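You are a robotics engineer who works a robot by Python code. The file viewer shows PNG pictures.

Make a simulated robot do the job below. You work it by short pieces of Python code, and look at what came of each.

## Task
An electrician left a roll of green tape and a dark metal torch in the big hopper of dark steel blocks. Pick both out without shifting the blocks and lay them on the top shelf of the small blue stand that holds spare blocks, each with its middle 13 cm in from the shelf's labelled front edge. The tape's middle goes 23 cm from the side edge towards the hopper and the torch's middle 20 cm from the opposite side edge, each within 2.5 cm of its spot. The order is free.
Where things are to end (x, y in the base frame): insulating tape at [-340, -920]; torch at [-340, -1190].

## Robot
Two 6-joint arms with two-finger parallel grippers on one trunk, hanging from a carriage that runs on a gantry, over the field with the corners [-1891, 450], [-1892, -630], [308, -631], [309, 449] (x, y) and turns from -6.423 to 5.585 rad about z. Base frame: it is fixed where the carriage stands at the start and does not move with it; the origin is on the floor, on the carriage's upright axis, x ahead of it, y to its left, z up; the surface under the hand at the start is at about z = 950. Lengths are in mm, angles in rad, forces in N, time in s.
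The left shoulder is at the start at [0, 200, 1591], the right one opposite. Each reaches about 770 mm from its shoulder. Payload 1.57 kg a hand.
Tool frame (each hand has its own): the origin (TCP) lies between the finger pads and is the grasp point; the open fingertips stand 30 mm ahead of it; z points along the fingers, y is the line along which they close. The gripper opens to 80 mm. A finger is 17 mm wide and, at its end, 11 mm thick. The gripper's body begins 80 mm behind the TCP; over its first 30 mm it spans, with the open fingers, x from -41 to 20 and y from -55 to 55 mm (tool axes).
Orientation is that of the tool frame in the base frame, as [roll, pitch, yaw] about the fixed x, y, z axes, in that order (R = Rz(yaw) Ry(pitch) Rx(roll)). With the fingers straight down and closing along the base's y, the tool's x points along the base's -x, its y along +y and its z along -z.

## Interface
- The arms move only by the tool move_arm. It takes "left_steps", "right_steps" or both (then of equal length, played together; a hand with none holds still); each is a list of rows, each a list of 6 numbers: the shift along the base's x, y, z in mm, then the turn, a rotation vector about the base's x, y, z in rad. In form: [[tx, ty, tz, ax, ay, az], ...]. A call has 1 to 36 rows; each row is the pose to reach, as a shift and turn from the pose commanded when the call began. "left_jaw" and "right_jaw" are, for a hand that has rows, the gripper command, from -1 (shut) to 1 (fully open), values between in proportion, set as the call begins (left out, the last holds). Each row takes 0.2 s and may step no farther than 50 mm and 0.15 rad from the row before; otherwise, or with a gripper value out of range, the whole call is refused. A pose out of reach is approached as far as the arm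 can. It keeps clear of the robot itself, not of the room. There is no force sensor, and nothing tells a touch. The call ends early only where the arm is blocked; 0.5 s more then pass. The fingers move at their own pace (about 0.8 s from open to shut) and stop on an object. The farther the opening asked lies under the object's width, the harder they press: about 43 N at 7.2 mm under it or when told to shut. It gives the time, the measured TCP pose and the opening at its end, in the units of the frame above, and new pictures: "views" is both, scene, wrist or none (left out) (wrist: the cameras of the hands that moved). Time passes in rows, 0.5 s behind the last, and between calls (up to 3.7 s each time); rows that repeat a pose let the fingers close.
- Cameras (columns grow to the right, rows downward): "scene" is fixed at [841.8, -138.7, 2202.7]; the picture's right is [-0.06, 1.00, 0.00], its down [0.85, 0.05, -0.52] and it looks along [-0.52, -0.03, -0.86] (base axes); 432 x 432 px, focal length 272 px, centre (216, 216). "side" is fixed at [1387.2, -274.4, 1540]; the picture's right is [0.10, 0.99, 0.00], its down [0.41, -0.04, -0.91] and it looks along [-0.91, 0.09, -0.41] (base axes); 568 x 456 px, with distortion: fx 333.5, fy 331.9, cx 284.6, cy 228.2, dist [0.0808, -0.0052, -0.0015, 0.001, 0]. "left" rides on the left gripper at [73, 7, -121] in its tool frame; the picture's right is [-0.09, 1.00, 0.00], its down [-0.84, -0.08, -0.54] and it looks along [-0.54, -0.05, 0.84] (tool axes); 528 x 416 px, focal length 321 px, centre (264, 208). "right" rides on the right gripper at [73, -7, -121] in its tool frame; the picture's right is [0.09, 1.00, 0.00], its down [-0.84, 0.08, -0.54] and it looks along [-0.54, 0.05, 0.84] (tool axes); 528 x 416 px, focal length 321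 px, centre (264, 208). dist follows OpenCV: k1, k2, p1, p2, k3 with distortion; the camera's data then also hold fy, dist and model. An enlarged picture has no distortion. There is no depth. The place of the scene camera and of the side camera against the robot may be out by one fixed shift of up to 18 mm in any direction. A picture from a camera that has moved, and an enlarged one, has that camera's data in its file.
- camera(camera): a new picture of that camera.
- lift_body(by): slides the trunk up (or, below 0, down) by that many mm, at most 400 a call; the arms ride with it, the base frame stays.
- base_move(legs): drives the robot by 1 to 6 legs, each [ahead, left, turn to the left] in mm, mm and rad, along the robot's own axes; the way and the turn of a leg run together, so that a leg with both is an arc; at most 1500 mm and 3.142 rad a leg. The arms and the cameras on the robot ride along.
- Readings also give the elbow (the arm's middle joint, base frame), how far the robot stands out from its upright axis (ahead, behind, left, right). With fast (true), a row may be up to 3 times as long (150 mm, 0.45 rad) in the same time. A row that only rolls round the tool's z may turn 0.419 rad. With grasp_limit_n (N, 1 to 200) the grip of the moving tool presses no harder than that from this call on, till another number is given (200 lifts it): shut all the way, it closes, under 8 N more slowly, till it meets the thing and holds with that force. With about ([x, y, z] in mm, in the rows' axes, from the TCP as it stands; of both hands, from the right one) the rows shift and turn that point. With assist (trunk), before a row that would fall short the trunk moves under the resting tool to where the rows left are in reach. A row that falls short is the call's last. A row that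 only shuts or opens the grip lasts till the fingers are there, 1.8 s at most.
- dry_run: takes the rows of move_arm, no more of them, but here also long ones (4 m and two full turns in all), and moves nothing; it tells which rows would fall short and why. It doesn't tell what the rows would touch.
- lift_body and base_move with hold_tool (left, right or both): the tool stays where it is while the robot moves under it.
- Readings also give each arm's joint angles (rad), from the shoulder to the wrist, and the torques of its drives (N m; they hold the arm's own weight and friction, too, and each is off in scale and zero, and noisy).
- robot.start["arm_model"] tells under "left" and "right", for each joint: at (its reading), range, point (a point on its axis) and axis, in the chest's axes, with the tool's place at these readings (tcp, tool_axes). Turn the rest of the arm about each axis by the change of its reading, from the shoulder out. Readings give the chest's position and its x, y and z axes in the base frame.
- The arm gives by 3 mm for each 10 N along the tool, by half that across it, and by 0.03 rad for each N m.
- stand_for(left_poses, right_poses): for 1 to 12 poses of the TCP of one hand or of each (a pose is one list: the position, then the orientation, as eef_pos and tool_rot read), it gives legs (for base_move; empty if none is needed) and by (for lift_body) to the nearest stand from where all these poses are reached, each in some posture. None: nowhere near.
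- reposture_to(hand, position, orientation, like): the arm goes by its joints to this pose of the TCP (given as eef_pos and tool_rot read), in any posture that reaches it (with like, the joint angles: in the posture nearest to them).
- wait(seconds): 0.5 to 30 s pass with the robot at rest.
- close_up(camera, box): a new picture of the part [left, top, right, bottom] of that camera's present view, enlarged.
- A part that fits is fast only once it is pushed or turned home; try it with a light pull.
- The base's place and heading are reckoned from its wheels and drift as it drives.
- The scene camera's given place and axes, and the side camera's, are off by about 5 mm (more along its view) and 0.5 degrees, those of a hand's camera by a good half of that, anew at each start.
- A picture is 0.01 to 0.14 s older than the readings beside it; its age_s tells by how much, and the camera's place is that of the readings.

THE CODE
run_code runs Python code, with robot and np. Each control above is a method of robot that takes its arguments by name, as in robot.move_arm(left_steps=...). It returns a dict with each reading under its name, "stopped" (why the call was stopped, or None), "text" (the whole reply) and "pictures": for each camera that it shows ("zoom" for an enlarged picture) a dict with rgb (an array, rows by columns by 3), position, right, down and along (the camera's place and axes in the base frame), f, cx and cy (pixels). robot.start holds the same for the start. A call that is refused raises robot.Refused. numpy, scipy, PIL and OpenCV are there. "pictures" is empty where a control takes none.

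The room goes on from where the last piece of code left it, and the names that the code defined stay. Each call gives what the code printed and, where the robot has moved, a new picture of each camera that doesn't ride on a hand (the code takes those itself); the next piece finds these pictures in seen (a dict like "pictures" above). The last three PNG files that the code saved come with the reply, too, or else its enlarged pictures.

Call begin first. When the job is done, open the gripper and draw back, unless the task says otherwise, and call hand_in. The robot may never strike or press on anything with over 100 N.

Request:
begin()

```text
The code runs in /workdir/runs/start0.
t: 0.0
left_eef_pos: [335.6, -9.8, 999.5]
left_tool_rot: [-3.141, -0.001, 3.141]
left_gripper_width: 80.1
left_joint angles: [-0.555, 0.806, 0.0, 0.04, 0.0, -0.848, 0.555]
left_joint torques: [0.19, 11.8, 0.08, 2.16, -0.1, 0.01, 0.0]
left_elbow: [204.4, 72.5, 1403.0]
right_eef_pos: [503.3, -70.3, 1200.8]
right_tool_rot: [2.773, 0.954, 2.95]
right_gripper_width: 79.9
right_joint angles: [-0.25, 0.202, 0.0, 1.602, 0.0, -0.806, 0.25]
right_joint torques: [0.41, 9.35, -0.21, 4.34, 0.08, 0.77, -0.08]
right_elbow: [90.3, -176.1, 1302.5]
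trunk travel left (down, up): [-590.0, 46.0]
robot x, y, heading: [2.1, -0.3, -0.0]
stands out: [538.0, 94.0, 286.0, 276.0]
chest position: [0.2, -0.6, 1589.6]
chest axes: [[1.0, 0.0, 0.0], [0.0, 1.0, 0.0], [0.0, 0.0, 1.0]]
at 0 s; pictures: scene, side
```

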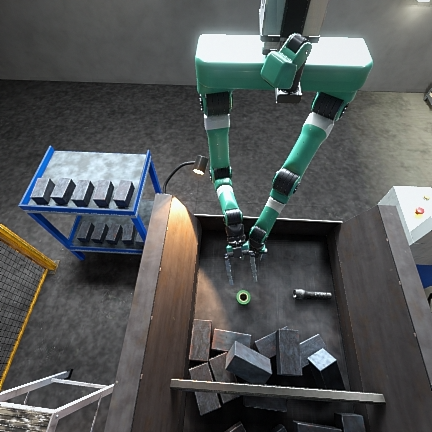

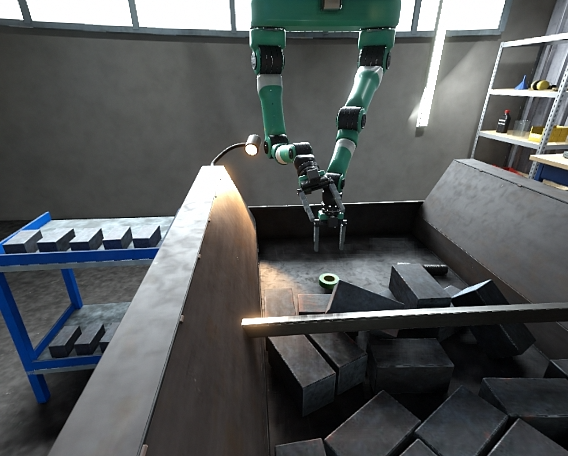

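```python
import json
from PIL import Image
print(robot.start.keys())
print(robot.start['arm_model'])
for k,v in robot.start['pictures'].items():
    print(k,{a:b for a,b in v.items() if a!='rgb'})
def save(p,name,scale=1):
    im=Image.fromarray(np.array(p['rgb']).astype(np.uint8))
    if scale!=1: im=im.resize((int(im.width*scale),int(im.height*scale)),Image.LANCZOS)
    im.save(name)
r=robot.camera(camera='left'); pl=r['pictures']['left']; save(pl,'l.png',1.5)
r=robot.camera(camera='right'); pr=r['pictures']['right']; save(pr,'r.png',1.5)
r=robot.close_up(camera='scene',box=[180,200,360,380]); pz=r['pictures']['zoom']; save(pz,'z.png')
for v in (pl,pr,pz): print({a:b for a,b in v.items() if a!='rgb'}, v['rgb'].shape)
```

```text
dict_keys(['stopped', 'text', 't', 'left_eef_pos', 'left_tool_rot', 'left_gripper_width', 'left_joint angles', 'left_joint torques', 'left_elbow', 'right_eef_pos', 'right_tool_rot', 'right_gripper_width', 'right_joint angles', 'right_joint torques', 'right_elbow', 'trunk travel left (down, up)', 'robot x, y, heading', 'stands out', 'chest position', 'chest axes', 'pictures', 'arm_model'])
{'left': {'at': [-0.55449, 0.80704, 0.0, 0.03997, 0.0, -0.84806, 0.55449], 'range': [[-1.8675, 1.8675], [-1.15192, 2.16421], [0.0, 0.0], [0.03491, 2.56563], [-2.86234, 2.86234], [-0.95993, 2.00713], [-3.00197, 3.00197]], 'point': [[0.0, 199.6, 95.2], [0.0, 199.6, 0.0], [55.8, 165.0, -62.8], [205.6, 72.2, -185.4], [234.7, 54.2, -260.2], [336.6, -8.9, -366.1], [336.5, -8.8, -436.1]], 'axis': [[0.0, 0.0, 1.0], [-0.5265, -0.8502, 0.0], [0.0, 0.0, 0.0], [-0.5265, -0.8502, 0.0], [-0.637, 0.3945, 0.6623], [-0.5266, -0.8501, 0.0], [0.0009, -0.0006, 1.0]], 'slides': [False, False, False, False, False, False, False], 'tcp': [336.4, -8.7, -591.1], 'tool_axes': [[-1.0,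 0.0, 0.0009], [0.0, 1.0, 0.0006], [-0.0009, 0.0006, -1.0]]}, 'right': {'at': [-0.24993, 0.20263, 0.0, 1.60308, 0.0, -0.80564, 0.24993], 'range': [[-1.8675, 1.8675], [-1.15192, 2.16421], [0.0, 0.0], [0.03491, 2.56563], [-2.86234, 2.86234], [-0.95993, 2.00713], [-3.00197, 3.00197]], 'point': [[0.0, -199.6, 95.2], [0.0, -199.6, 0.0], [17.7, -195.0, -89.0], [90.8, -176.4, -290.0], [169.2, -156.4, -305.0], [319.9, -117.9, -267.8], [376.9, -103.3, -305.6]], 'axis': [[0.0, 0.0, -1.0], [0.2473, -0.9689, 0.0], [0.0, 0.0, 0.0], [0.2473, -0.9689, 0.0], [0.9423, 0.2406, 0.2327], [0.2474, -0.9689, -0.0001], [0.8153, 0.2082, -0.5403]], 'slides': [False, False, False, False, False, False, False], 'tcp': [503.3, -71.1, -389.3], 'tool_axes': [[-0.5684, 0.1101, -0.8153], [-0.1102, 0.9719, 0.2081], [0.8153, 0.2082, -0.5403]]}}
scene {'position': array([ 841.8, -138.7, 2202.7]), 'right': array([-0.0559,  0.9984,  0.    ]), 'down': array([ 0.854 ,  0.0478, -0.5181]), 'along': array([-0.5173, -0.029 , -0.8553]), 'f': 272.2, 'cx': 216.0, 'cy': 216.0, 'age_s': 0.027}
right {'position': array([ 362.7,  -95.2, 1206. ]), 'right': array([-0.1628,  0.9775,  0.134 ]), 'down': array([ 0.0257, -0.1317,  0.9909]), 'along': array([ 0.9863,  0.1647, -0.0037]), 'f': 321.3, 'cx': 264.0, 'cy': 208.0, 'age_s': 0.036}
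left {'position': array([ 262.8,   -1.3, 1121.1]), 'right': array([ 0.0924,  0.9957, -0.0011]), 'down': array([ 0.8373, -0.0771,  0.5413]), 'along': array([ 0.5389, -0.0509, -0.8408]), 'f': 321.3, 'cx': 264.0, 'cy': 208.0, 'age_s': 0.023}
side {'position': array([1387.2, -274.4, 1540. ]), 'right': array([0.1  , 0.995, 0.   ]), 'down': array([ 0.4119, -0.0414, -0.9103]), 'along': array([-0.9057,  0.091 , -0.414 ]), 'f': 333.5, 'cx': 284.6, 'cy': 228.2, 'fy': 331.9, 'dist': array([ 0.0808, -0.0052, -0.0015,  0.001 ,  0.    ]), 'model': 'radial', 'age_s': 0.032}
{'position': array([ 262.8,   -1.3, 1121.1]), 'right': array([ 0.0924,  0.9957, -0.0011]), 'down': array([ 0.8373, -0.0771,  0.5413]), 'along': array([ 0.5389, -0.0509, -0.8408]), 'f': 321.3, 'cx': 264.0, 'cy': 208.0, 'age_s': 0.023} (416, 528, 3)
{'position': array([ 362.7,  -95.2, 1206. ]), 'right': array([-0.1628,  0.9775,  0.134 ]), 'down': array([ 0.0257, -0.1317,  0.9909]), 'along': array([ 0.9863,  0.1647, -0.0037]), 'f': 321.3, 'cx': 264.0, 'cy': 208.0, 'age_s': 0.036} (416, 528, 3)
{'position': array([ 841.8, -138.7, 2202.7]), 'right': array([-0.0559,  0.9984,  0.    ]), 'down': array([ 0.854 ,  0.0478, -0.5181]), 'along': array([-0.5173, -0.029 , -0.8553]), 'f': 653.4, 'cx': 86.4, 'cy': 38.4, 'age_s': 0.027} (432, 432, 3)
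at 0 s; pictures: l.png, r.png, z.png
```

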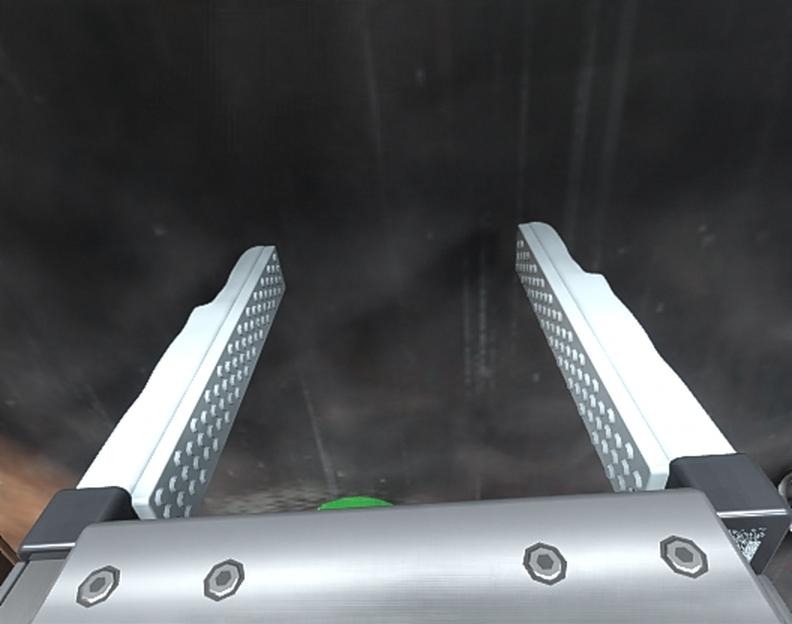

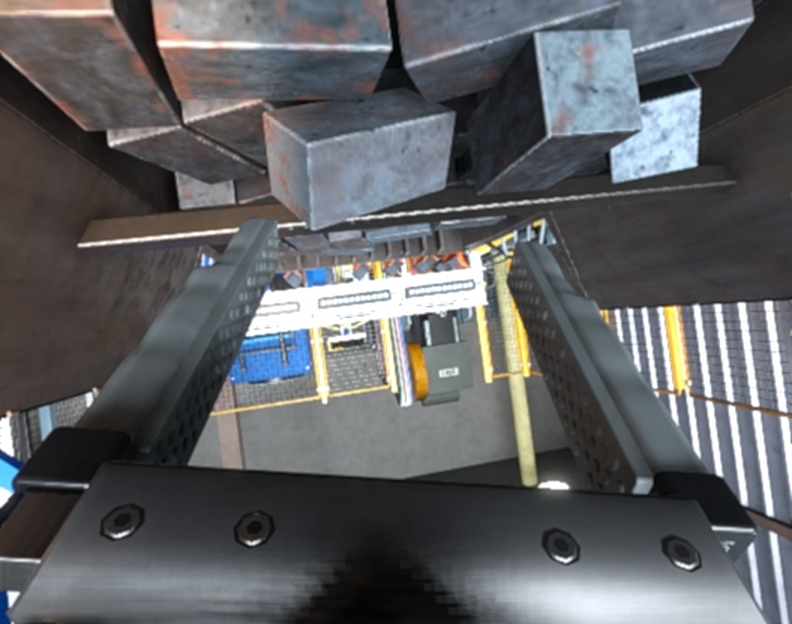

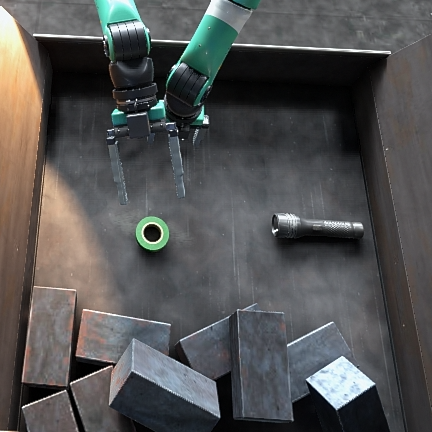

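```python
def zoom(cam,box,name=None,scale=2):
    r=robot.close_up(camera=cam,box=box); p=r['pictures']['zoom']
    if name: save(p,name,scale)
    print(name,{a:b for a,b in p.items() if a!='rgb'}, p['rgb'].shape)
    return p
zs1=zoom('scene',[10,130,180,300],'a.png')
zd1=zoom('side',[0,190,200,350],'b.png',1.6)
zd2=zoom('side',[290,200,470,344],'c.png',1.6)
```

```text
a.png {'position': array([ 841.8, -138.7, 2202.7]), 'right': array([-0.0559,  0.9984,  0.    ]), 'down': array([ 0.854 ,  0.0478, -0.5181]), 'along': array([-0.5173, -0.029 , -0.8553]), 'f': 691.8, 'cx': 523.5, 'cy': 218.5, 'age_s': 0.027} (432, 432, 3)
b.png {'position': array([1387.2, -274.4, 1540. ]), 'right': array([0.1  , 0.995, 0.   ]), 'down': array([ 0.4119, -0.0414, -0.9103]), 'along': array([-0.9057,  0.091 , -0.414 ]), 'f': 950.9, 'cx': 789.6, 'cy': 108.6, 'age_s': 0.032} (453, 568, 3)
c.png {'position': array([1387.2, -274.4, 1540. ]), 'right': array([0.1  , 0.995, 0.   ]), 'down': array([ 0.4119, -0.0414, -0.9103]), 'along': array([-0.9057,  0.091 , -0.414 ]), 'f': 1051.4, 'cx': -9.4, 'cy': 89.0, 'age_s': 0.032} (453, 568, 3)
at 0 s; pictures: a.png, b.png, c.png
```

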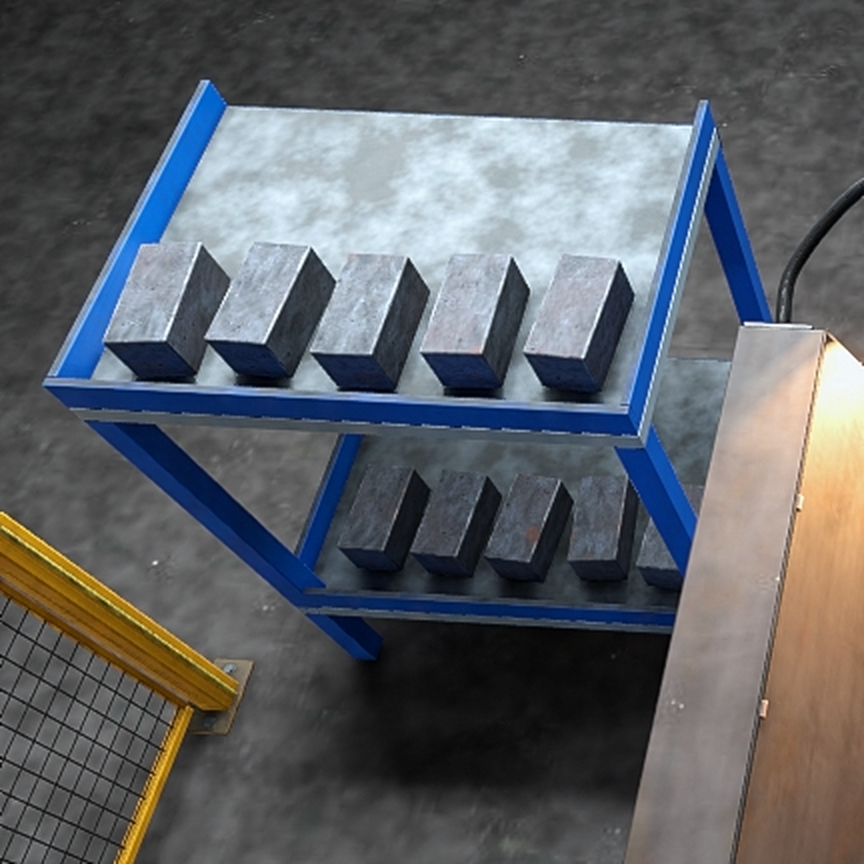

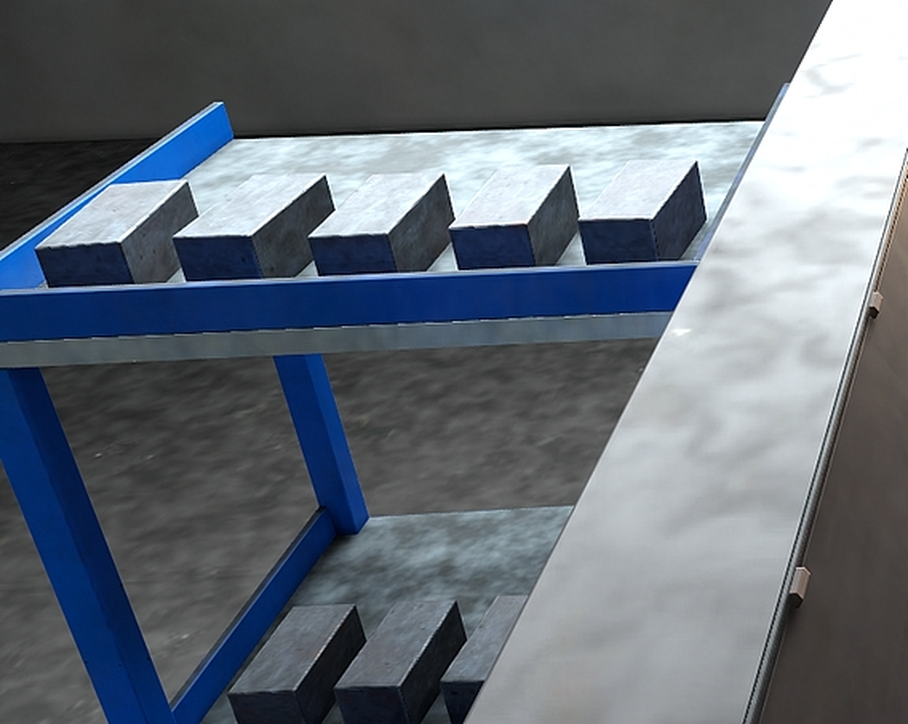

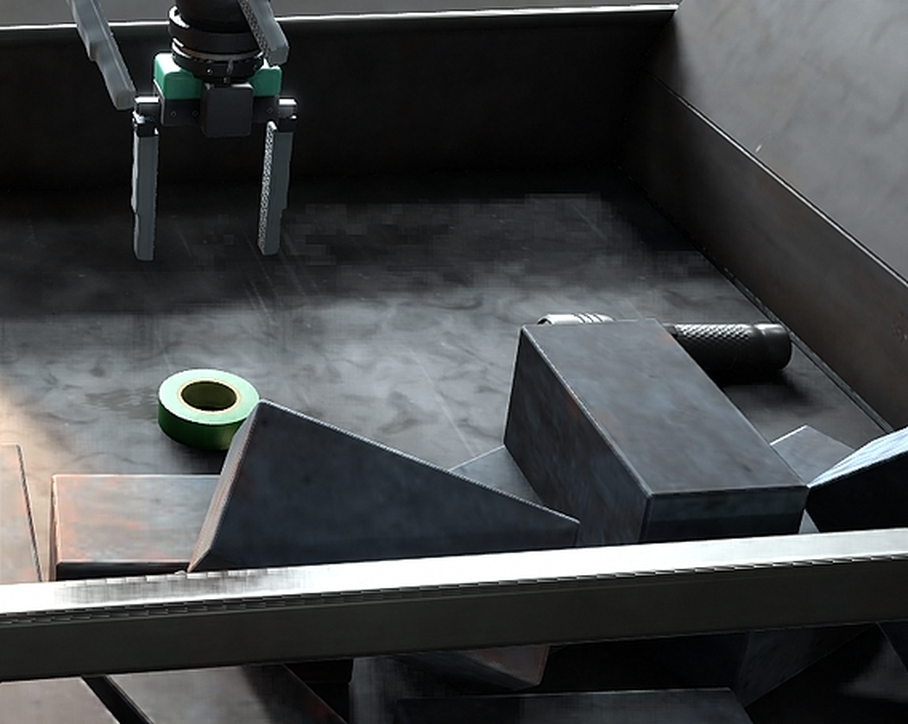

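```python
def ray(p,u,v):
    d=np.array(p['along'])+np.array(p['right'])*(u-p['cx'])/p['f']+np.array(p['down'])*(v-p['cy'])/p.get('fy',p['f'])
    return np.array(p['position'],float),d/np.linalg.norm(d)
def onz(p,u,v,z):
    o,d=ray(p,u,v); return o+d*(z-o[2])/d[2]
def tri(*rs):
    A=np.zeros((3,3));b=np.zeros(3)
    for o,d in rs:
        M=np.eye(3)-np.outer(d,d);A+=M;b+=M@o
    x=np.linalg.solve(A,b)
    return x.round(1),[round(float(np.linalg.norm((np.eye(3)-np.outer(d,d))@(x-o))),1) for o,d in rs]
def proj(p,X):
    d=np.array(X,float)-p['position']; z=d@p['along']
    return np.array([p['cx']+p['f']*(d@p['right'])/z,p['cy']+p.get('fy',p['f'])*(d@p['down'])/z])
np.set_printoptions(suppress=True,precision=3,linewidth=150)
print('tape',tri(ray(pz,152,233),ray(zd2,209/1.6,395/1.6)))
print('torch tail',tri(ray(pz,362,229),ray(zd2,785/1.6,340/1.6)))
print('hopper back corner',tri(ray(pz,390,52),ray(zd2,678/1.6,5/1.6)))
print('shelf far-left corner',tri(ray(zs1,227/2,105/2),ray(zd1,233/1.6,139/1.6)))
print('shelf far-left rail top',tri(ray(zs1,206/2,81/2),ray(zd1,220/1.6,102/1.6)))
print('shelf far-right rail top',tri(ray(zs1,703/2,101/2),ray(zd1,786/1.6,84/1.6)))
print('block5 top far right',tri(ray(zs1,620/2,260/2),ray(zd1,696/1.6,161/1.6)))
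print('block5 top near right',tri(ray(zs1,584/2,359/2),ray(zd1,652/1.6,219/1.6)))
print('block1 top far right',tri(ray(zs1,201/2,243/2),ray(zd1,187/1.6,180/1.6)))
print('block1 top near left',tri(ray(zs1,104/2,341/2),ray(zd1,36/1.6,248/1.6)))
S=robot.start['pictures']['scene']; D=robot.start['pictures']['side']
print('lamp',tri(ray(S,201,165),ray(D,253,145)))
print('wall corner',tri(ray(S,157,194),ray(D,202,166)))
print('wall corner',tri(ray(S,172,195),ray(D,223,166)))
print('R wall corner',tri(ray(S,379,206),ray(D,455,160)))
print('bar',tri(ray(S,171,380),ray(D,242,320)))
print('left fingertips',proj(zd2,[335.6,-9.8-45,969.5])*1.6,proj(zd2,[335.6,-9.8+45,969.5])*1.6)
```

```text
tape (array([509.1, -38.8, 956.9]), [5.7, 5.7])
torch tail (array([477.9, 359.9, 954.6]), [5.2, 5.2])
hopper back corner (array([ 155.4,  423.7, 1074.3]), [5.7, 5.7])
shelf far-left corner (array([ -496.9, -1379. ,   783.2]), [10.5, 10.5])
shelf far-left rail top (array([ -489.4, -1377.3,   836.4]), [9.8, 9.8])
shelf far-right rail top (array([-494.8, -692.3,  832.4]), [10.4, 10.4])
block5 top far right (array([-197.7, -733.7,  857.4]), [9.2, 9.2])
block5 top near right (array([ -46.7, -742.1,  860.7]), [8.5, 8.5])
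block1 top far right (array([ -191.7, -1257.7,   860.8]), [9.3, 9.3])
block1 top near left (array([  -39.3, -1317.7,   860.6]), [9.6, 9.6])
lamp (array([  30.1, -257.8, 1291.3]), [7.3, 7.3])
wall corner (array([ 162.8, -443.8, 1242. ]), [10.3, 10.3])
wall corner (array([ 164.4, -373. , 1241.7]), [5.4, 5.4])
R wall corner (array([ 176.9,  509. , 1247.6]), [0.0, 0.0])
bar (array([ 847.7, -301.1, 1092.5]), [5.2, 5.2])
left fingertips [142.719 249.688] [265.462 243.814]
at 0 s; pictures: none, as the robot has not moved
```

```python
from scipy.spatial.transform import Rotation as Rot
from scipy.optimize import least_squares
AM=robot.start['arm_model']
def fk(hand,q,chest_pos=None,chest_R=None):
    m=AM[hand]; R=np.eye(3); t=np.zeros(3); pts=[]
    for i in range(7):
        a=np.array(m['axis'][i],float); p=np.array(m['point'][i],float)
        pts.append(R@p+t)
        if np.linalg.norm(a)<0.5: continue
        Ri=Rot.from_rotvec(a/np.linalg.norm(a)*(q[i]-m['at'][i])).as_matrix()
        t=t+R@(p-Ri@p); R=R@Ri
    tcp=R@np.array(m['tcp'])+t; Rt=R@np.array(m['tool_axes']).T
    pts=np.array(pts)
    if chest_pos is not None:
        C=np.eye(3) if chest_R is None else chest_R
        tcp=C@tcp+chest_pos; Rt=C@Rt; pts=pts@C.T+chest_pos
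    return tcp,Rt,pts
st=robot.start
def RR(rpy): return Rot.from_euler('xyz',rpy).as_matrix()
for h in ('left','right'):
    tcp,Rt,pts=fk(h,st[h+'_joint angles'],np.array(st['chest position']))
    print(tcp,st[h+'_eef_pos']); print(Rt); print(RR(st[h+'_tool_rot']))
z1=zoom('scene',[140,120,260,240],'a.png')
z2=zoom('side',[190,90,350,218],'b.png',1.6)
z3=zoom('scene',[225,270,345,330],'c.png')
```

```text
[335.993  -9.161 998.093] [335.6, -9.8, 999.5]
[[-1.     0.    -0.002]
 [-0.     1.     0.001]
 [ 0.002  0.001 -1.   ]]
[[-1.     0.001 -0.001]
 [ 0.001  1.    -0.001]
 [ 0.001 -0.001 -1.   ]]
[ 503.106  -71.763 1199.445] [503.3, -70.3, 1200.8]
[[-0.57  -0.11   0.814]
 [ 0.11   0.972  0.208]
 [-0.814  0.208 -0.542]]
[[-0.568 -0.111  0.816]
 [ 0.11   0.972  0.209]
 [-0.816  0.208 -0.54 ]]
a.png {'position': array([ 841.8, -138.7, 2202.7]), 'right': array([-0.056,  0.998,  0.   ]), 'down': array([ 0.854,  0.048, -0.518]), 'along': array([-0.517, -0.029, -0.855]), 'f': 980.0, 'cx': 273.6, 'cy': 345.6, 'age_s': 0.027} (432, 432, 3)
b.png {'position': array([1387.2, -274.4, 1540. ]), 'right': array([0.1  , 0.995, 0.   ]), 'down': array([ 0.412, -0.041, -0.91 ]), 'along': array([-0.906,  0.091, -0.414]), 'f': 1189.7, 'cx': 335.4, 'cy': 488.5, 'age_s': 0.032} (453, 568, 3)
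c.png {'position': array([ 841.8, -138.7, 2202.7]), 'right': array([-0.056,  0.998,  0.   ]), 'down': array([ 0.854,  0.048, -0.518]), 'along': array([-0.517, -0.029, -0.855]), 'f': 980.0, 'cx': -32.4, 'cy': -86.4, 'age_s': 0.027} (432, 432, 3)
at 0 s; pictures: a.png, b.png, c.png
```

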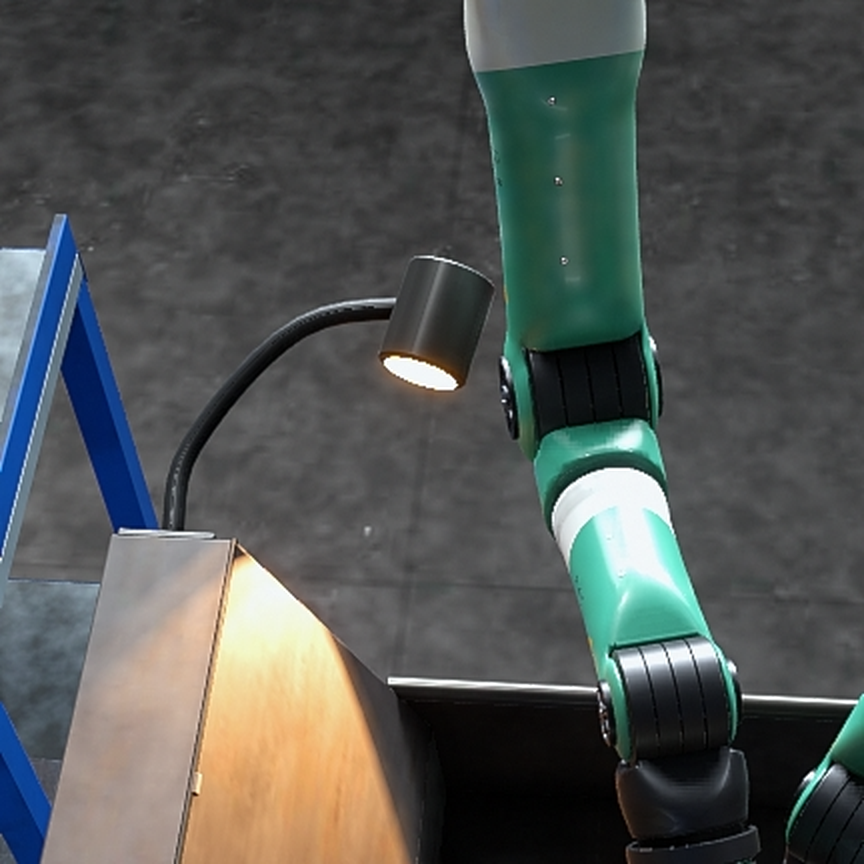

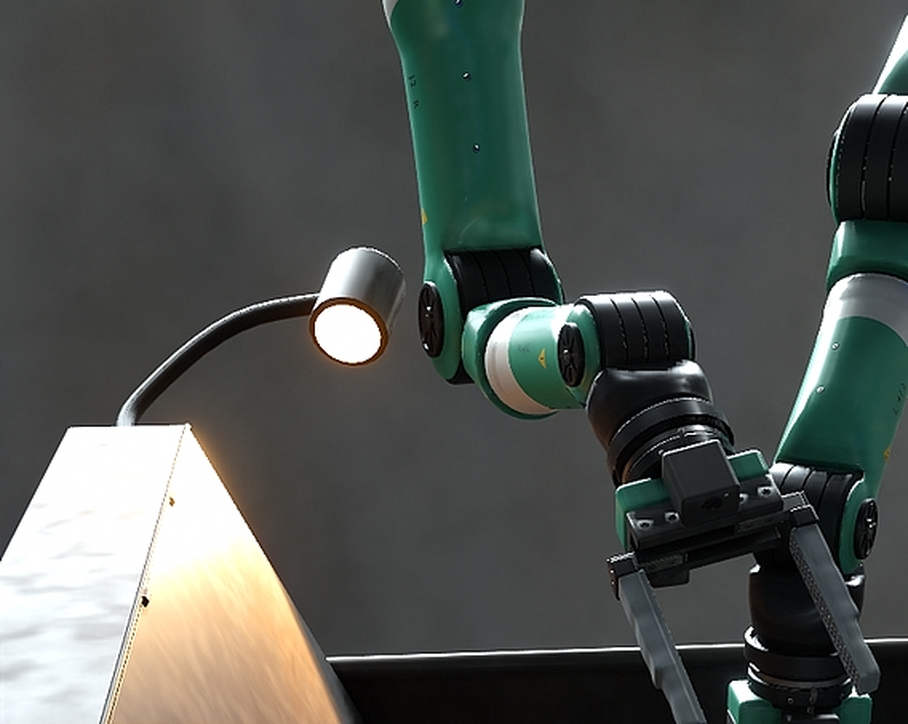

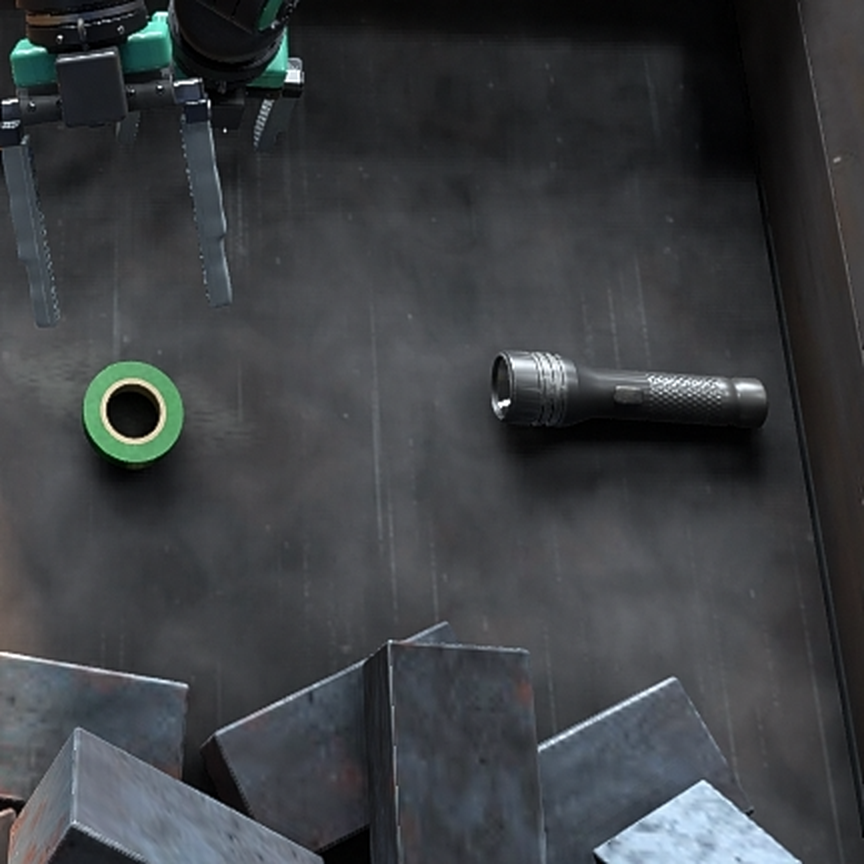

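```python
print('lamp face',tri(ray(z1,421/2,371/2),ray(z2,348/1.6,331/1.6)))
print('lamp neck',tri(ray(z1,392/2,308/2),ray(z2,315/1.6,304/1.6)))
print('back wall top',tri(ray(z1,389/2,680/2),ray(z2,327/1.6,657/1.6)))
for n,uv,z in (('tape',(133,411),960),('head',(498,388),963),('tail',(767,404),957),('floor edge',(790,380),941),('blk',(445,623),1000)):
    print(n,onz(z3,uv[0]/2,uv[1]/2,z))
idx=[0,1,3,4,5,6]
def Rz(a): return Rot.from_euler('z',a).as_matrix()
def ik(hand,pos,R,chest,head,q0):
    rg=np.array(AM[hand]['range'])[idx]
    def f(x):
        q=np.zeros(7);q[idx]=x
        t,Rt,_=fk(hand,q,np.array(chest,float),Rz(head))
        return np.r_[t-pos,200*Rot.from_matrix(Rt@R.T).as_rotvec()]
    x0=np.clip(np.array(q0)[idx],rg[:,0]+1e-4,rg[:,1]-1e-4)
    s=least_squares(f,x0,bounds=(rg[:,0],rg[:,1]))
    q=np.zeros(7);q[idx]=s.x
    return q,round(float(np.linalg.norm(s.fun)),1)
DOWN=np.diag([-1.,1,-1])
def ori(yaw=0,tilt=0,tdir=0):
    # fingers down, turned by yaw, then tilted so the fingers point towards heading tdir
    ax=np.array([np.sin(tdir),-np.cos(tdir),0])
    return Rot.from_rotvec(ax*tilt).as_matrix()@Rz(yaw)@DOWN
for bx in (100,150,200,250):
  for z in (965,1020,1060):
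    print(bx,z,'L',*ik('left',[478,275,z],ori(np.pi/2),[bx,115,1620],0,[0,.5,0,.4,0,-.9,1.5]),'R',*ik('right',[505,-39,z],ori(0),[bx,115,1620],0,[0,.5,0,.4,0,-.9,0]))
```

```text
lamp face (array([  57.5, -265.8, 1278.5]), [5.8, 5.8])
lamp neck (array([  17.6, -287.4, 1289.8]), [6.5, 6.5])
back wall top (array([ 157.5, -289.5, 1077.2]), [5.7, 5.7])
tape [511.226 -32.853 960.   ]
head [484.787 196.518 963.   ]
tail [483.699 366.586 957.   ]
floor edge [462.8   390.342 941.   ]
blk [ 632.899  143.555 1000.   ]
100 965 L [-0.104  0.592  0.     0.251  0.    -0.771  1.675] 25.9 R [-0.112  0.615  0.     0.251 -0.    -0.755  0.112] 41.0
100 1020 L [-0.104  0.781  0.     0.035  0.    -0.828  1.675] 4.0 R [-0.112  0.709  0.     0.251 -0.    -0.932  0.112] 9.0
100 1060 L [-0.104  0.852  0.     0.035  0.    -0.96   1.675] 24.5 R [-0.112  0.875  0.     0.035 -0.    -0.939  0.112] 8.7
150 965 L [-0.12   0.545  0.     0.251  0.    -0.796  1.691] 0.1 R [-0.128  0.572  0.     0.251 -0.    -0.783  0.128] 14.2
150 1020 L [-0.12   0.738  0.     0.035  0.    -0.872  1.691] 30.7 R [-0.128  0.762  0.     0.035 -0.    -0.849  0.128] 16.2
150 1060 L [-0.12   0.794  0.     0.035  0.    -0.96   1.691] 53.3 R [-0.128  0.826  0.     0.035 -0.    -0.96   0.128] 37.5
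200 965 L [-0.142  0.255  0.     0.717  0.    -0.96   1.712] 16.1 R [-0.148  0.36   0.     0.597 -0.    -0.96   0.148] 4.8
200 1020 L [-0.142  0.689  0.     0.035  0.    -0.907  1.712] 55.8 R [-0.148  0.717  0.     0.035 -0.    -0.889  0.149] 42.1
200 1060 L [-0.142  0.732  0.     0.035 -0.    -0.96   1.713] 80.3 R [-0.148  0.766  0.     0.035 -0.    -0.96   0.149] 65.6
250 965 L [-0.172 -0.018  0.     1.063  0.    -0.96   1.743] 26.0 R [-0.177  0.127  0.     0.882 -0.    -0.96   0.177] 22.3
250 1020 L [-0.172  0.633  0.     0.035 -0.    -0.93   1.743] 79.0 R [-0.177  0.665  0.     0.035 -0.    -0.919  0.177] 66.3
250 1060 L [-0.172  0.666  0.     0.035 -0.    -0.96   1.743] 105.1 R [-0.177  0.703  0.     0.035 -0.    -0.96   0.177] 91.5
at 0 s; pictures: none, as the robot has not moved
```

```python
last=dict(st)
def upd(r,show=True):
    global last
    for k,v in r.items():
        if k not in('pictures',): last[k]=v
    if show:
        print('t',r.get('t'),'stopped',r.get('stopped'))
        for h in('left','right'):
            print(h,last[h+'_eef_pos'],last[h+'_tool_rot'],'w',last[h+'_gripper_width'],'q',last[h+'_joint angles'],'elb',last[h+'_elbow'])
        print('base',last['robot x, y, heading'],'chest',last['chest position'],last['trunk travel left (down, up)'])
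    return r
r=upd(robot.lift_body(by=35))
r=upd(robot.base_move(legs=[[0,115,0],[80,0,0]]))
print(r['text'])
```

```text
t 1.1 stopped None
left [338.5, -7.4, 1034.2] [-3.141, -0.001, 3.141] w 80.1 q [-0.553, 0.819, 0.0, 0.021, 0.0, -0.841, 0.553] elb [207.8, 72.0, 1439.3]
right [503.1, -72.1, 1236.0] [2.776, 0.954, 2.953] w 79.9 q [-0.25, 0.202, 0.0, 1.609, 0.0, -0.813, 0.25] elb [89.7, -172.8, 1333.0]
base [2.1, -0.3, -0.0] chest [0.2, -1.3, 1623.3] [-625.0, 11.0]
t 3.2 stopped None
left [412.5, 106.3, 1035.1] [3.14, -0.003, -3.14] w 80.1 q [-0.553, 0.819, 0.0, 0.021, 0.0, -0.841, 0.553] elb [283.0, 187.9, 1440.8]
right [580.3, 44.1, 1237.0] [2.774, 0.954, 2.951] w 79.9 q [-0.25, 0.202, 0.0, 1.611, 0.0, -0.813, 0.25] elb [169.2, -64.5, 1334.4]
base [75.6, 114.8, 0.001] chest [76.0, 114.7, 1623.6] [-623.0, 13.0]
t: 3.2
left_eef_pos: [412.5, 106.3, 1035.1]
left_tool_rot: [3.14, -0.003, -3.14]
left_gripper_width: 80.1
left_joint angles: [-0.553, 0.819, 0.0, 0.021, 0.0, -0.841, 0.553]
left_joint torques: [0.47, 12.34, 0.0, 1.94, -0.12, 0.04, 0.0]
left_elbow: [283.0, 187.9, 1440.8]
right_eef_pos: [580.3, 44.1, 1237.0]
right_tool_rot: [2.774, 0.954, 2.951]
right_gripper_width: 79.9
right_joint angles: [-0.25, 0.202, 0.0, 1.611, 0.0, -0.813, 0.25]
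right_joint torques: [0.34, 9.35, -0.24, 4.3, 0.05, 0.8, -0.08]
right_elbow: [169.2, -64.5, 1334.4]
trunk travel left (down, up): [-623.0, 13.0]
robot x, y, heading: [75.6, 114.8, 0.001]
stands out: [538.0, 94.0, 286.0, 276.0]
chest position: [76.0, 114.7, 1623.6]
chest axes: [[1.0, 0.0014, -0.0001], [-0.0014, 1.0, 0.0], [0.0001, 0.0, 1.0]]
at 3 s; pictures: scene, side
```

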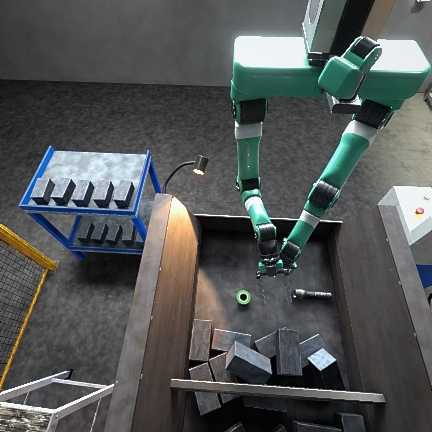

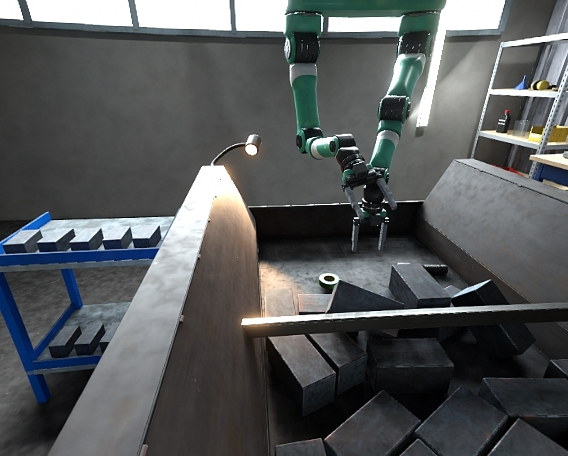

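```python
def cur(h): return np.array(last[h+'_eef_pos'],float),RR(last[h+'_tool_rot'])
def mkrows(h,wps,n):
    p0,R0=cur(h); rows=[]; pa,Ra=p0,R0
    for (p,R),k in zip(wps,n):
        p=np.array(p,float); rv=Rot.from_matrix(R@Ra.T).as_rotvec()
        for i in range(1,k+1):
            s=i/k
            Ri=Rot.from_rotvec(rv*s).as_matrix()@Ra
            rows.append([float(x) for x in np.r_[pa+(p-pa)*s-p0,Rot.from_matrix(Ri@R0.T).as_rotvec()]])
        pa,Ra=p,R
    return rows
def nsteps(h,wps,step,astep):
    pa,Ra=cur(h); n=[]
    for p,R in wps:
        p=np.array(p,float)
        n.append(max(1,int(np.ceil(max(np.linalg.norm(p-pa)/step,Rot.from_matrix(R@Ra.T).magnitude()/astep)))))
        pa,Ra=p,R
    return n
def go(h,wps,step=20,astep=0.08,dry=False,views='wrist',hold=1,**kw):
    rows=mkrows(h,wps,nsteps(h,wps,step,astep)); rows+= [rows[-1]]*hold
    if dry:
        r=robot.dry_run(**{h+'_steps':rows}); print(r['text']); return r
    return upd(robot.move_arm(**{h+'_steps':rows},views=views,**kw))
def ikm(hand,pos,R,chest=None,head=None,q0=None):
    chest=last['chest position'] if chest is None else chest
    head=last['robot x, y, heading'][2] if head is None else head
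    q0=np.array(last[hand+'_joint angles'] if q0 is None else q0,float)
    best=None
    for j2,j4 in ((q0[1],q0[3]),(.3,.9),(0,1.5)):
        qq=q0.copy();qq[1]=j2;qq[3]=j4
        s=ik(hand,np.array(pos,float),R,chest,head,qq)
        if best is None or s[1]<best[1]-0.05: best=s
    return best
wp=[([440,200,1070],ori(0,0.2)),([470,270,1090],ori(0,0.35))]
for p,R in wp: print(ikm('left',p,R))
go('left',wp,dry=True)
```

```text
(array([-0.353,  0.836,  0.   ,  0.035, -0.109, -0.849,  0.431]), 51.2)
(array([-0.135,  0.101,  0.   ,  1.357, -0.053, -0.96 ,  0.15 ]), 37.4)
left hand would fall short: row 1, 2, 3, 4, 5, 6, 7, 8, 9, 10, 11 (row 1: joint 3 at its end (1 is at the shoulder); short by 17.0 mm and 0.035 rad; no clear posture reaches the last pose from here; it does with the tool turned by [0.244, 0.0, 0.087] rad about the base axes; with assist the robot looks for a place from which the rows are in reach)
at 3 s; pictures: scene, side
```

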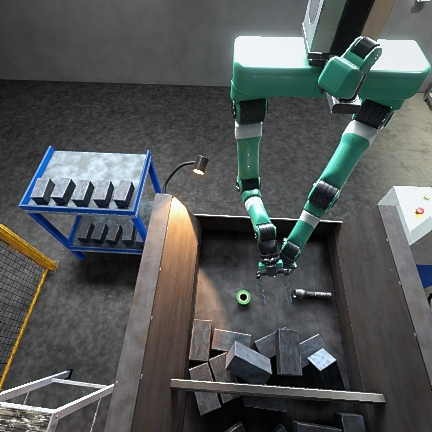

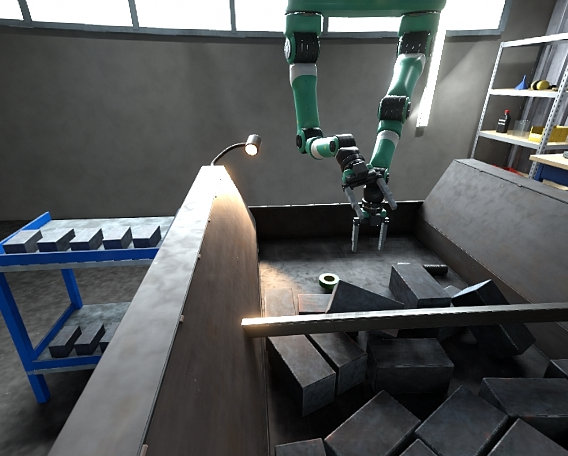

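```python
def chestR(): return np.array(last['chest axes']).T
def fkq(h,q): 
    t,R,pts=fk(h,q,np.array(last['chest position']),chestR()); return t,R,pts
def jpath(h,qs,dq=0.06):
    q=np.array(last[h+'_joint angles'],float); out=[]
    for qn in qs:
        qn=np.array(qn,float); k=max(1,int(np.ceil(np.abs(qn-q).max()/dq)))
        for i in range(1,k+1):
            t,R,_=fkq(h,q+(qn-q)*i/k); out.append((t,R))
        q=qn
    return out
wp=jpath('left',[[-0.25,0.819,0,0.05,0,-0.8,0.25],[-0.1,0.15,0,1.35,0,-0.9,0.1]],dq=0.07)
for p,R in wp: print(p.round(0),end=' ')
r=go('left',wp,step=45,astep=0.14,dry=True)
```

```text
[ 429.  125. 1035.] [ 444.  145. 1036.] [ 457.  166. 1037.] [ 469.  189. 1038.] [ 480.  212. 1039.] [ 487.  213. 1037.] [ 492.  216. 1035.] [ 497.  218. 1033.] [ 502.  220. 1032.] [ 506.  223. 1032.] [ 510.  226. 1033.] [ 513.  229. 1034.] [ 516.  232. 1035.] [ 518.  235. 1038.] [ 519.  238. 1041.] [ 520.  242. 1044.] [ 521.  245. 1048.] [ 521.  249. 1053.] [ 521.  252. 1058.] [ 520.  256. 1064.] [ 518.  260. 1070.] [ 516.  264. 1078.] [ 514.  267. 1085.] [ 511.  271. 1093.] every row is in reach
at 3 s; pictures: scene, side
```

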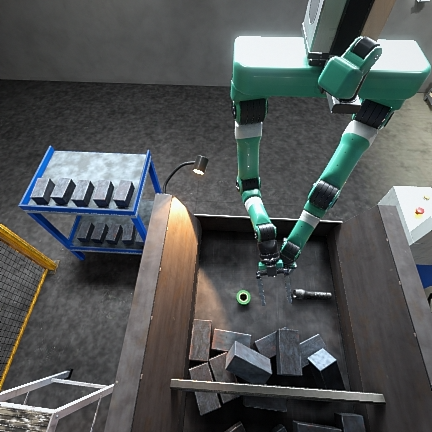

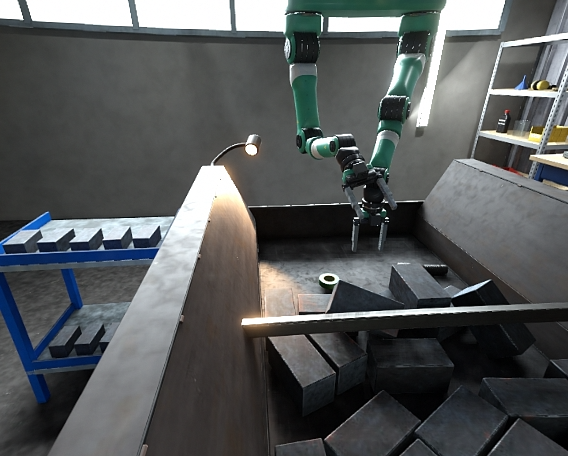

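```python
r=upd(robot.base_move(legs=[[-75,0,0]]))
wp=jpath('left',[[-0.3,0.83,0,0.05,0,-0.8,0.3],[-0.2,0.55,0,0.7,0,-0.88,0.2],[-0.1,0.15,0,1.35,0,-0.9,0.1]],dq=0.07)
for p,R in wp: print(p.round(0),end=' ')
r=go('left',wp,step=45,astep=0.14,dry=True)
if 'every row' in r['text']:
    r=go('left',wp,step=45,astep=0.14)
    L1=r['pictures']['left']; save(L1,'l.png',1.5)
```

```text
t 4.5 stopped None
left [339.1, 105.5, 1035.3] [3.14, -0.001, 3.141] w 80.1 q [-0.553, 0.819, 0.0, 0.019, 0.0, -0.841, 0.553] elb [210.7, 187.5, 1442.4]
right [505.7, 42.8, 1236.6] [2.774, 0.954, 2.949] w 79.9 q [-0.25, 0.202, 0.0, 1.609, 0.0, -0.813, 0.25] elb [94.3, -60.5, 1334.2]
base [4.2, 116.5, -0.005] chest [1.4, 114.3, 1623.9] [-623.0, 13.0]
[ 357.  124. 1037.] [ 375.  144. 1039.] [ 391.  165. 1042.] [ 407.  188. 1044.] [ 415.  190. 1044.] [ 423.  192. 1045.] [ 431.  195. 1046.] [ 439.  197. 1047.] [ 446.  200. 1049.] [ 452.  203. 1052.] [ 458.  207. 1055.] [ 463.  210. 1059.] [ 468.  214. 1063.] [ 473.  218. 1068.] [ 471.  223. 1068.] [ 469.  228. 1068.] [ 467.  234. 1069.] [ 464.  239. 1071.] [ 461.  244. 1073.] [ 457.  249. 1076.] [ 452.  255. 1080.] [ 448.  260. 1084.] [ 442.  265. 1088.] [ 437.  270. 1094.] every row is in reach
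t 10.0 stopped None
left [436.5, 269.3, 1093.6] [-3.069, 0.593, -3.119] w 80.1 q [-0.099, 0.15, 0.0, 1.347, 0.003, -0.901, 0.098] elb [79.7, 305.3, 1330.5]
right [505.2, 42.8, 1236.6] [2.774, 0.954, 2.949] w 79.9 q [-0.25, 0.202, 0.0, 1.609, 0.002, -0.812, 0.25] elb [92.8, -63.2, 1332.6]
base [3.8, 116.5, -0.005] chest [1.0, 114.3, 1624.4] [-623.0, 13.0]
at 10 s; pictures: scene, side, l.png
```

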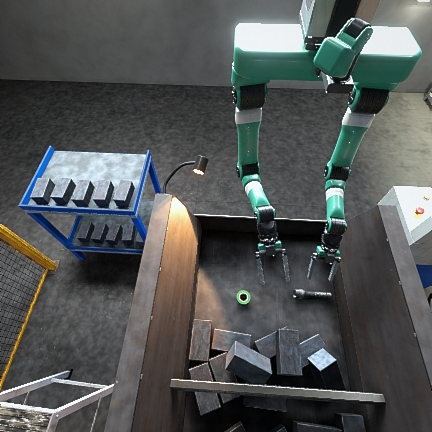

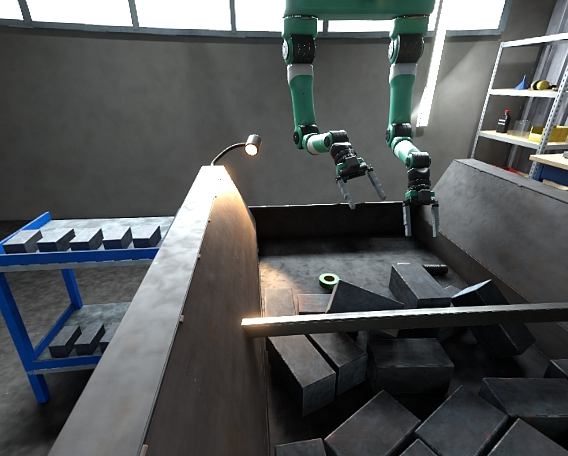

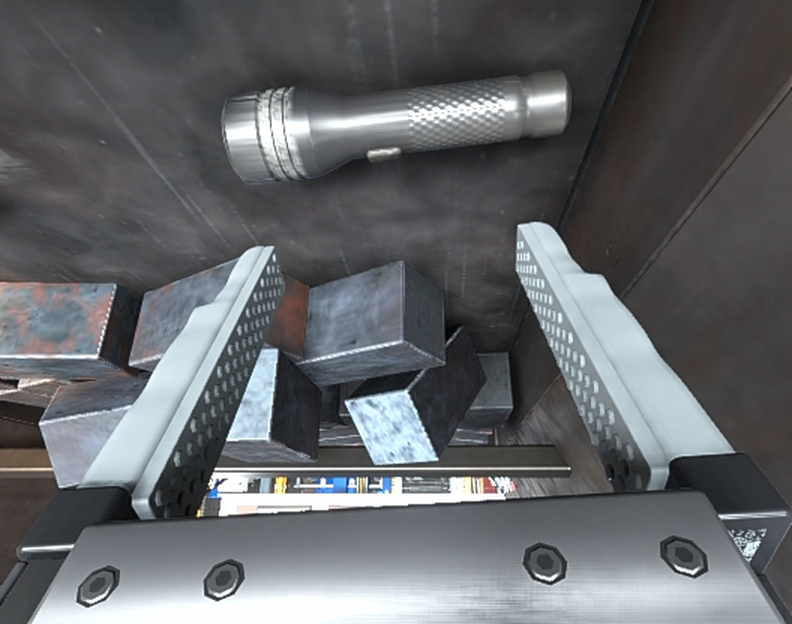

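```python
wp=jpath('right',[[-0.1,0.15,0,1.35,0,-0.9,0.1]],dq=0.04)
r=go('right',wp,step=45,astep=0.14)
R1=r['pictures']['right']; save(R1,'r.png',1.5)
print('button',tri(ray(L1,384/1.5,154/1.5),ray(z3,628/2,395/2)))
print('tail',tri(ray(L1,570/1.5,101/1.5),ray(z3,767/2,404/2)))
print({a:b for a,b in L1.items() if a!='rgb'})
print({a:b for a,b in R1.items() if a!='rgb'})
```

```text
t 12.5 stopped None
left [436.7, 269.3, 1093.7] [-3.069, 0.593, -3.119] w 80.1 q [-0.099, 0.15, 0.0, 1.347, 0.003, -0.901, 0.099] elb [79.7, 305.3, 1330.5]
right [436.7, -39.2, 1094.7] [3.072, 0.599, 3.119] w 79.9 q [-0.106, 0.147, 0.0, 1.354, -0.005, -0.897, 0.108] elb [81.5, -76.5, 1329.9]
base [3.8, 116.5, -0.005] chest [1.0, 114.3, 1624.4] [-623.0, 13.0]
button (array([492.1, 262.7, 993.2]), [4.9, 4.9])
tail (array([488.3, 353.6, 971.4]), [6.6, 6.6])
{'position': array([ 308.8,  282.3, 1152.5]), 'right': array([ 0.094,  0.996, -0.007]), 'down': array([ 0.391, -0.03 ,  0.92 ]), 'along': array([ 0.916, -0.089, -0.392]), 'f': 321.3, 'cx': 264.0, 'cy': 208.0, 'age_s': 0.038}
{'position': array([ 307.5,  -51.2, 1152.1]), 'right': array([-0.093,  0.996,  0.006]), 'down': array([0.385, 0.03 , 0.923]), 'along': array([ 0.918,  0.088, -0.386]), 'f': 321.3, 'cx': 264.0, 'cy': 208.0, 'age_s': 0.023}
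at 12 s; pictures: scene, side, r.png
```

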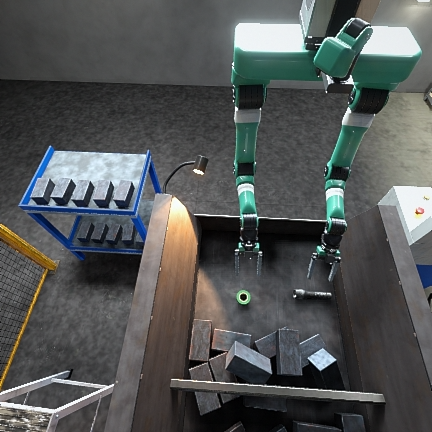

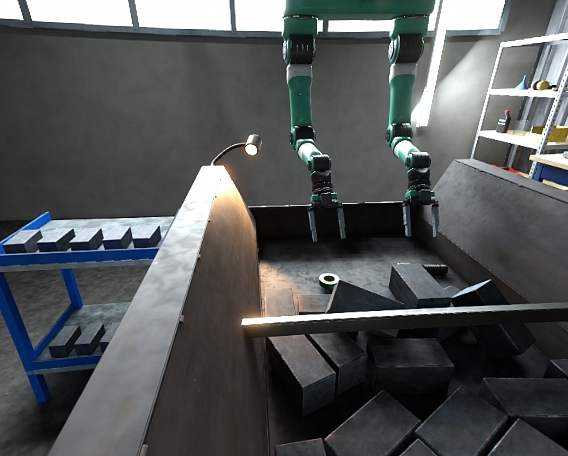

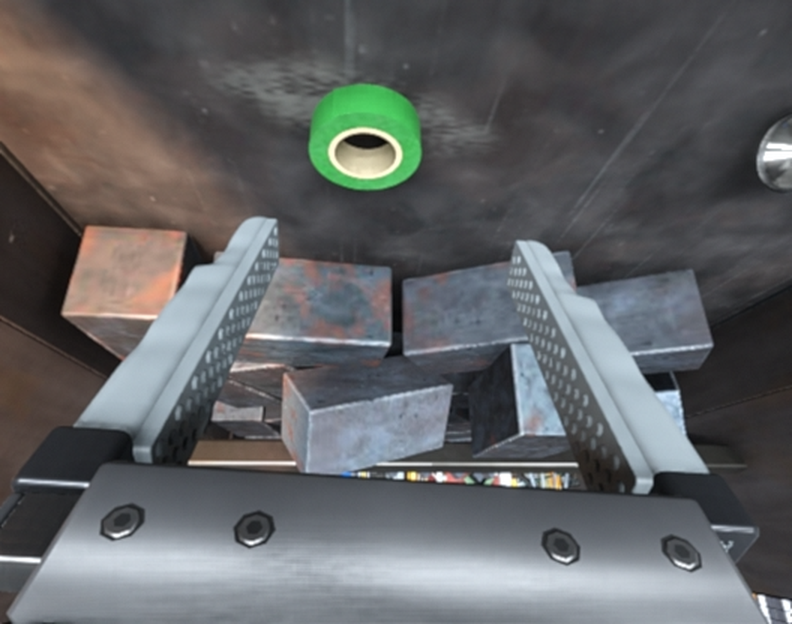

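```python
print('tape',tri(ray(R1,365.5/1.5,153/1.5),ray(z3,133/2,411/2)))
Rz1=zoom('right',[190,40,300,127],'a.png',1.5)
Lz1=zoom('left',[135,0,395,205],'b.png',2)
print('block corner',tri(ray(R1,694/1.5,270/1.5),ray(L1,402/1.5,262/1.5)))
```

```text
tape (array([514.6, -40.7, 973.5]), [6.6, 6.6])
a.png {'position': array([ 307.5,  -51.2, 1152.1]), 'right': array([-0.093,  0.996,  0.006]), 'down': array([0.385, 0.03 , 0.923]), 'along': array([ 0.918,  0.088, -0.386]), 'f': 1536.2, 'cx': 354.9, 'cy': 803.3, 'age_s': 0.023} (416, 528, 3)
b.png {'position': array([ 309. ,  282.3, 1152.6]), 'right': array([ 0.094,  0.996, -0.007]), 'down': array([ 0.391, -0.03 ,  0.92 ]), 'along': array([ 0.916, -0.089, -0.392]), 'f': 652.0, 'cx': 262.0, 'cy': 422.1, 'age_s': 0.043} (416, 528, 3)
block corner (array([665.9, 252.2, 952.8]), [1.0, 1.0])
at 12 s; pictures: a.png, b.png
```

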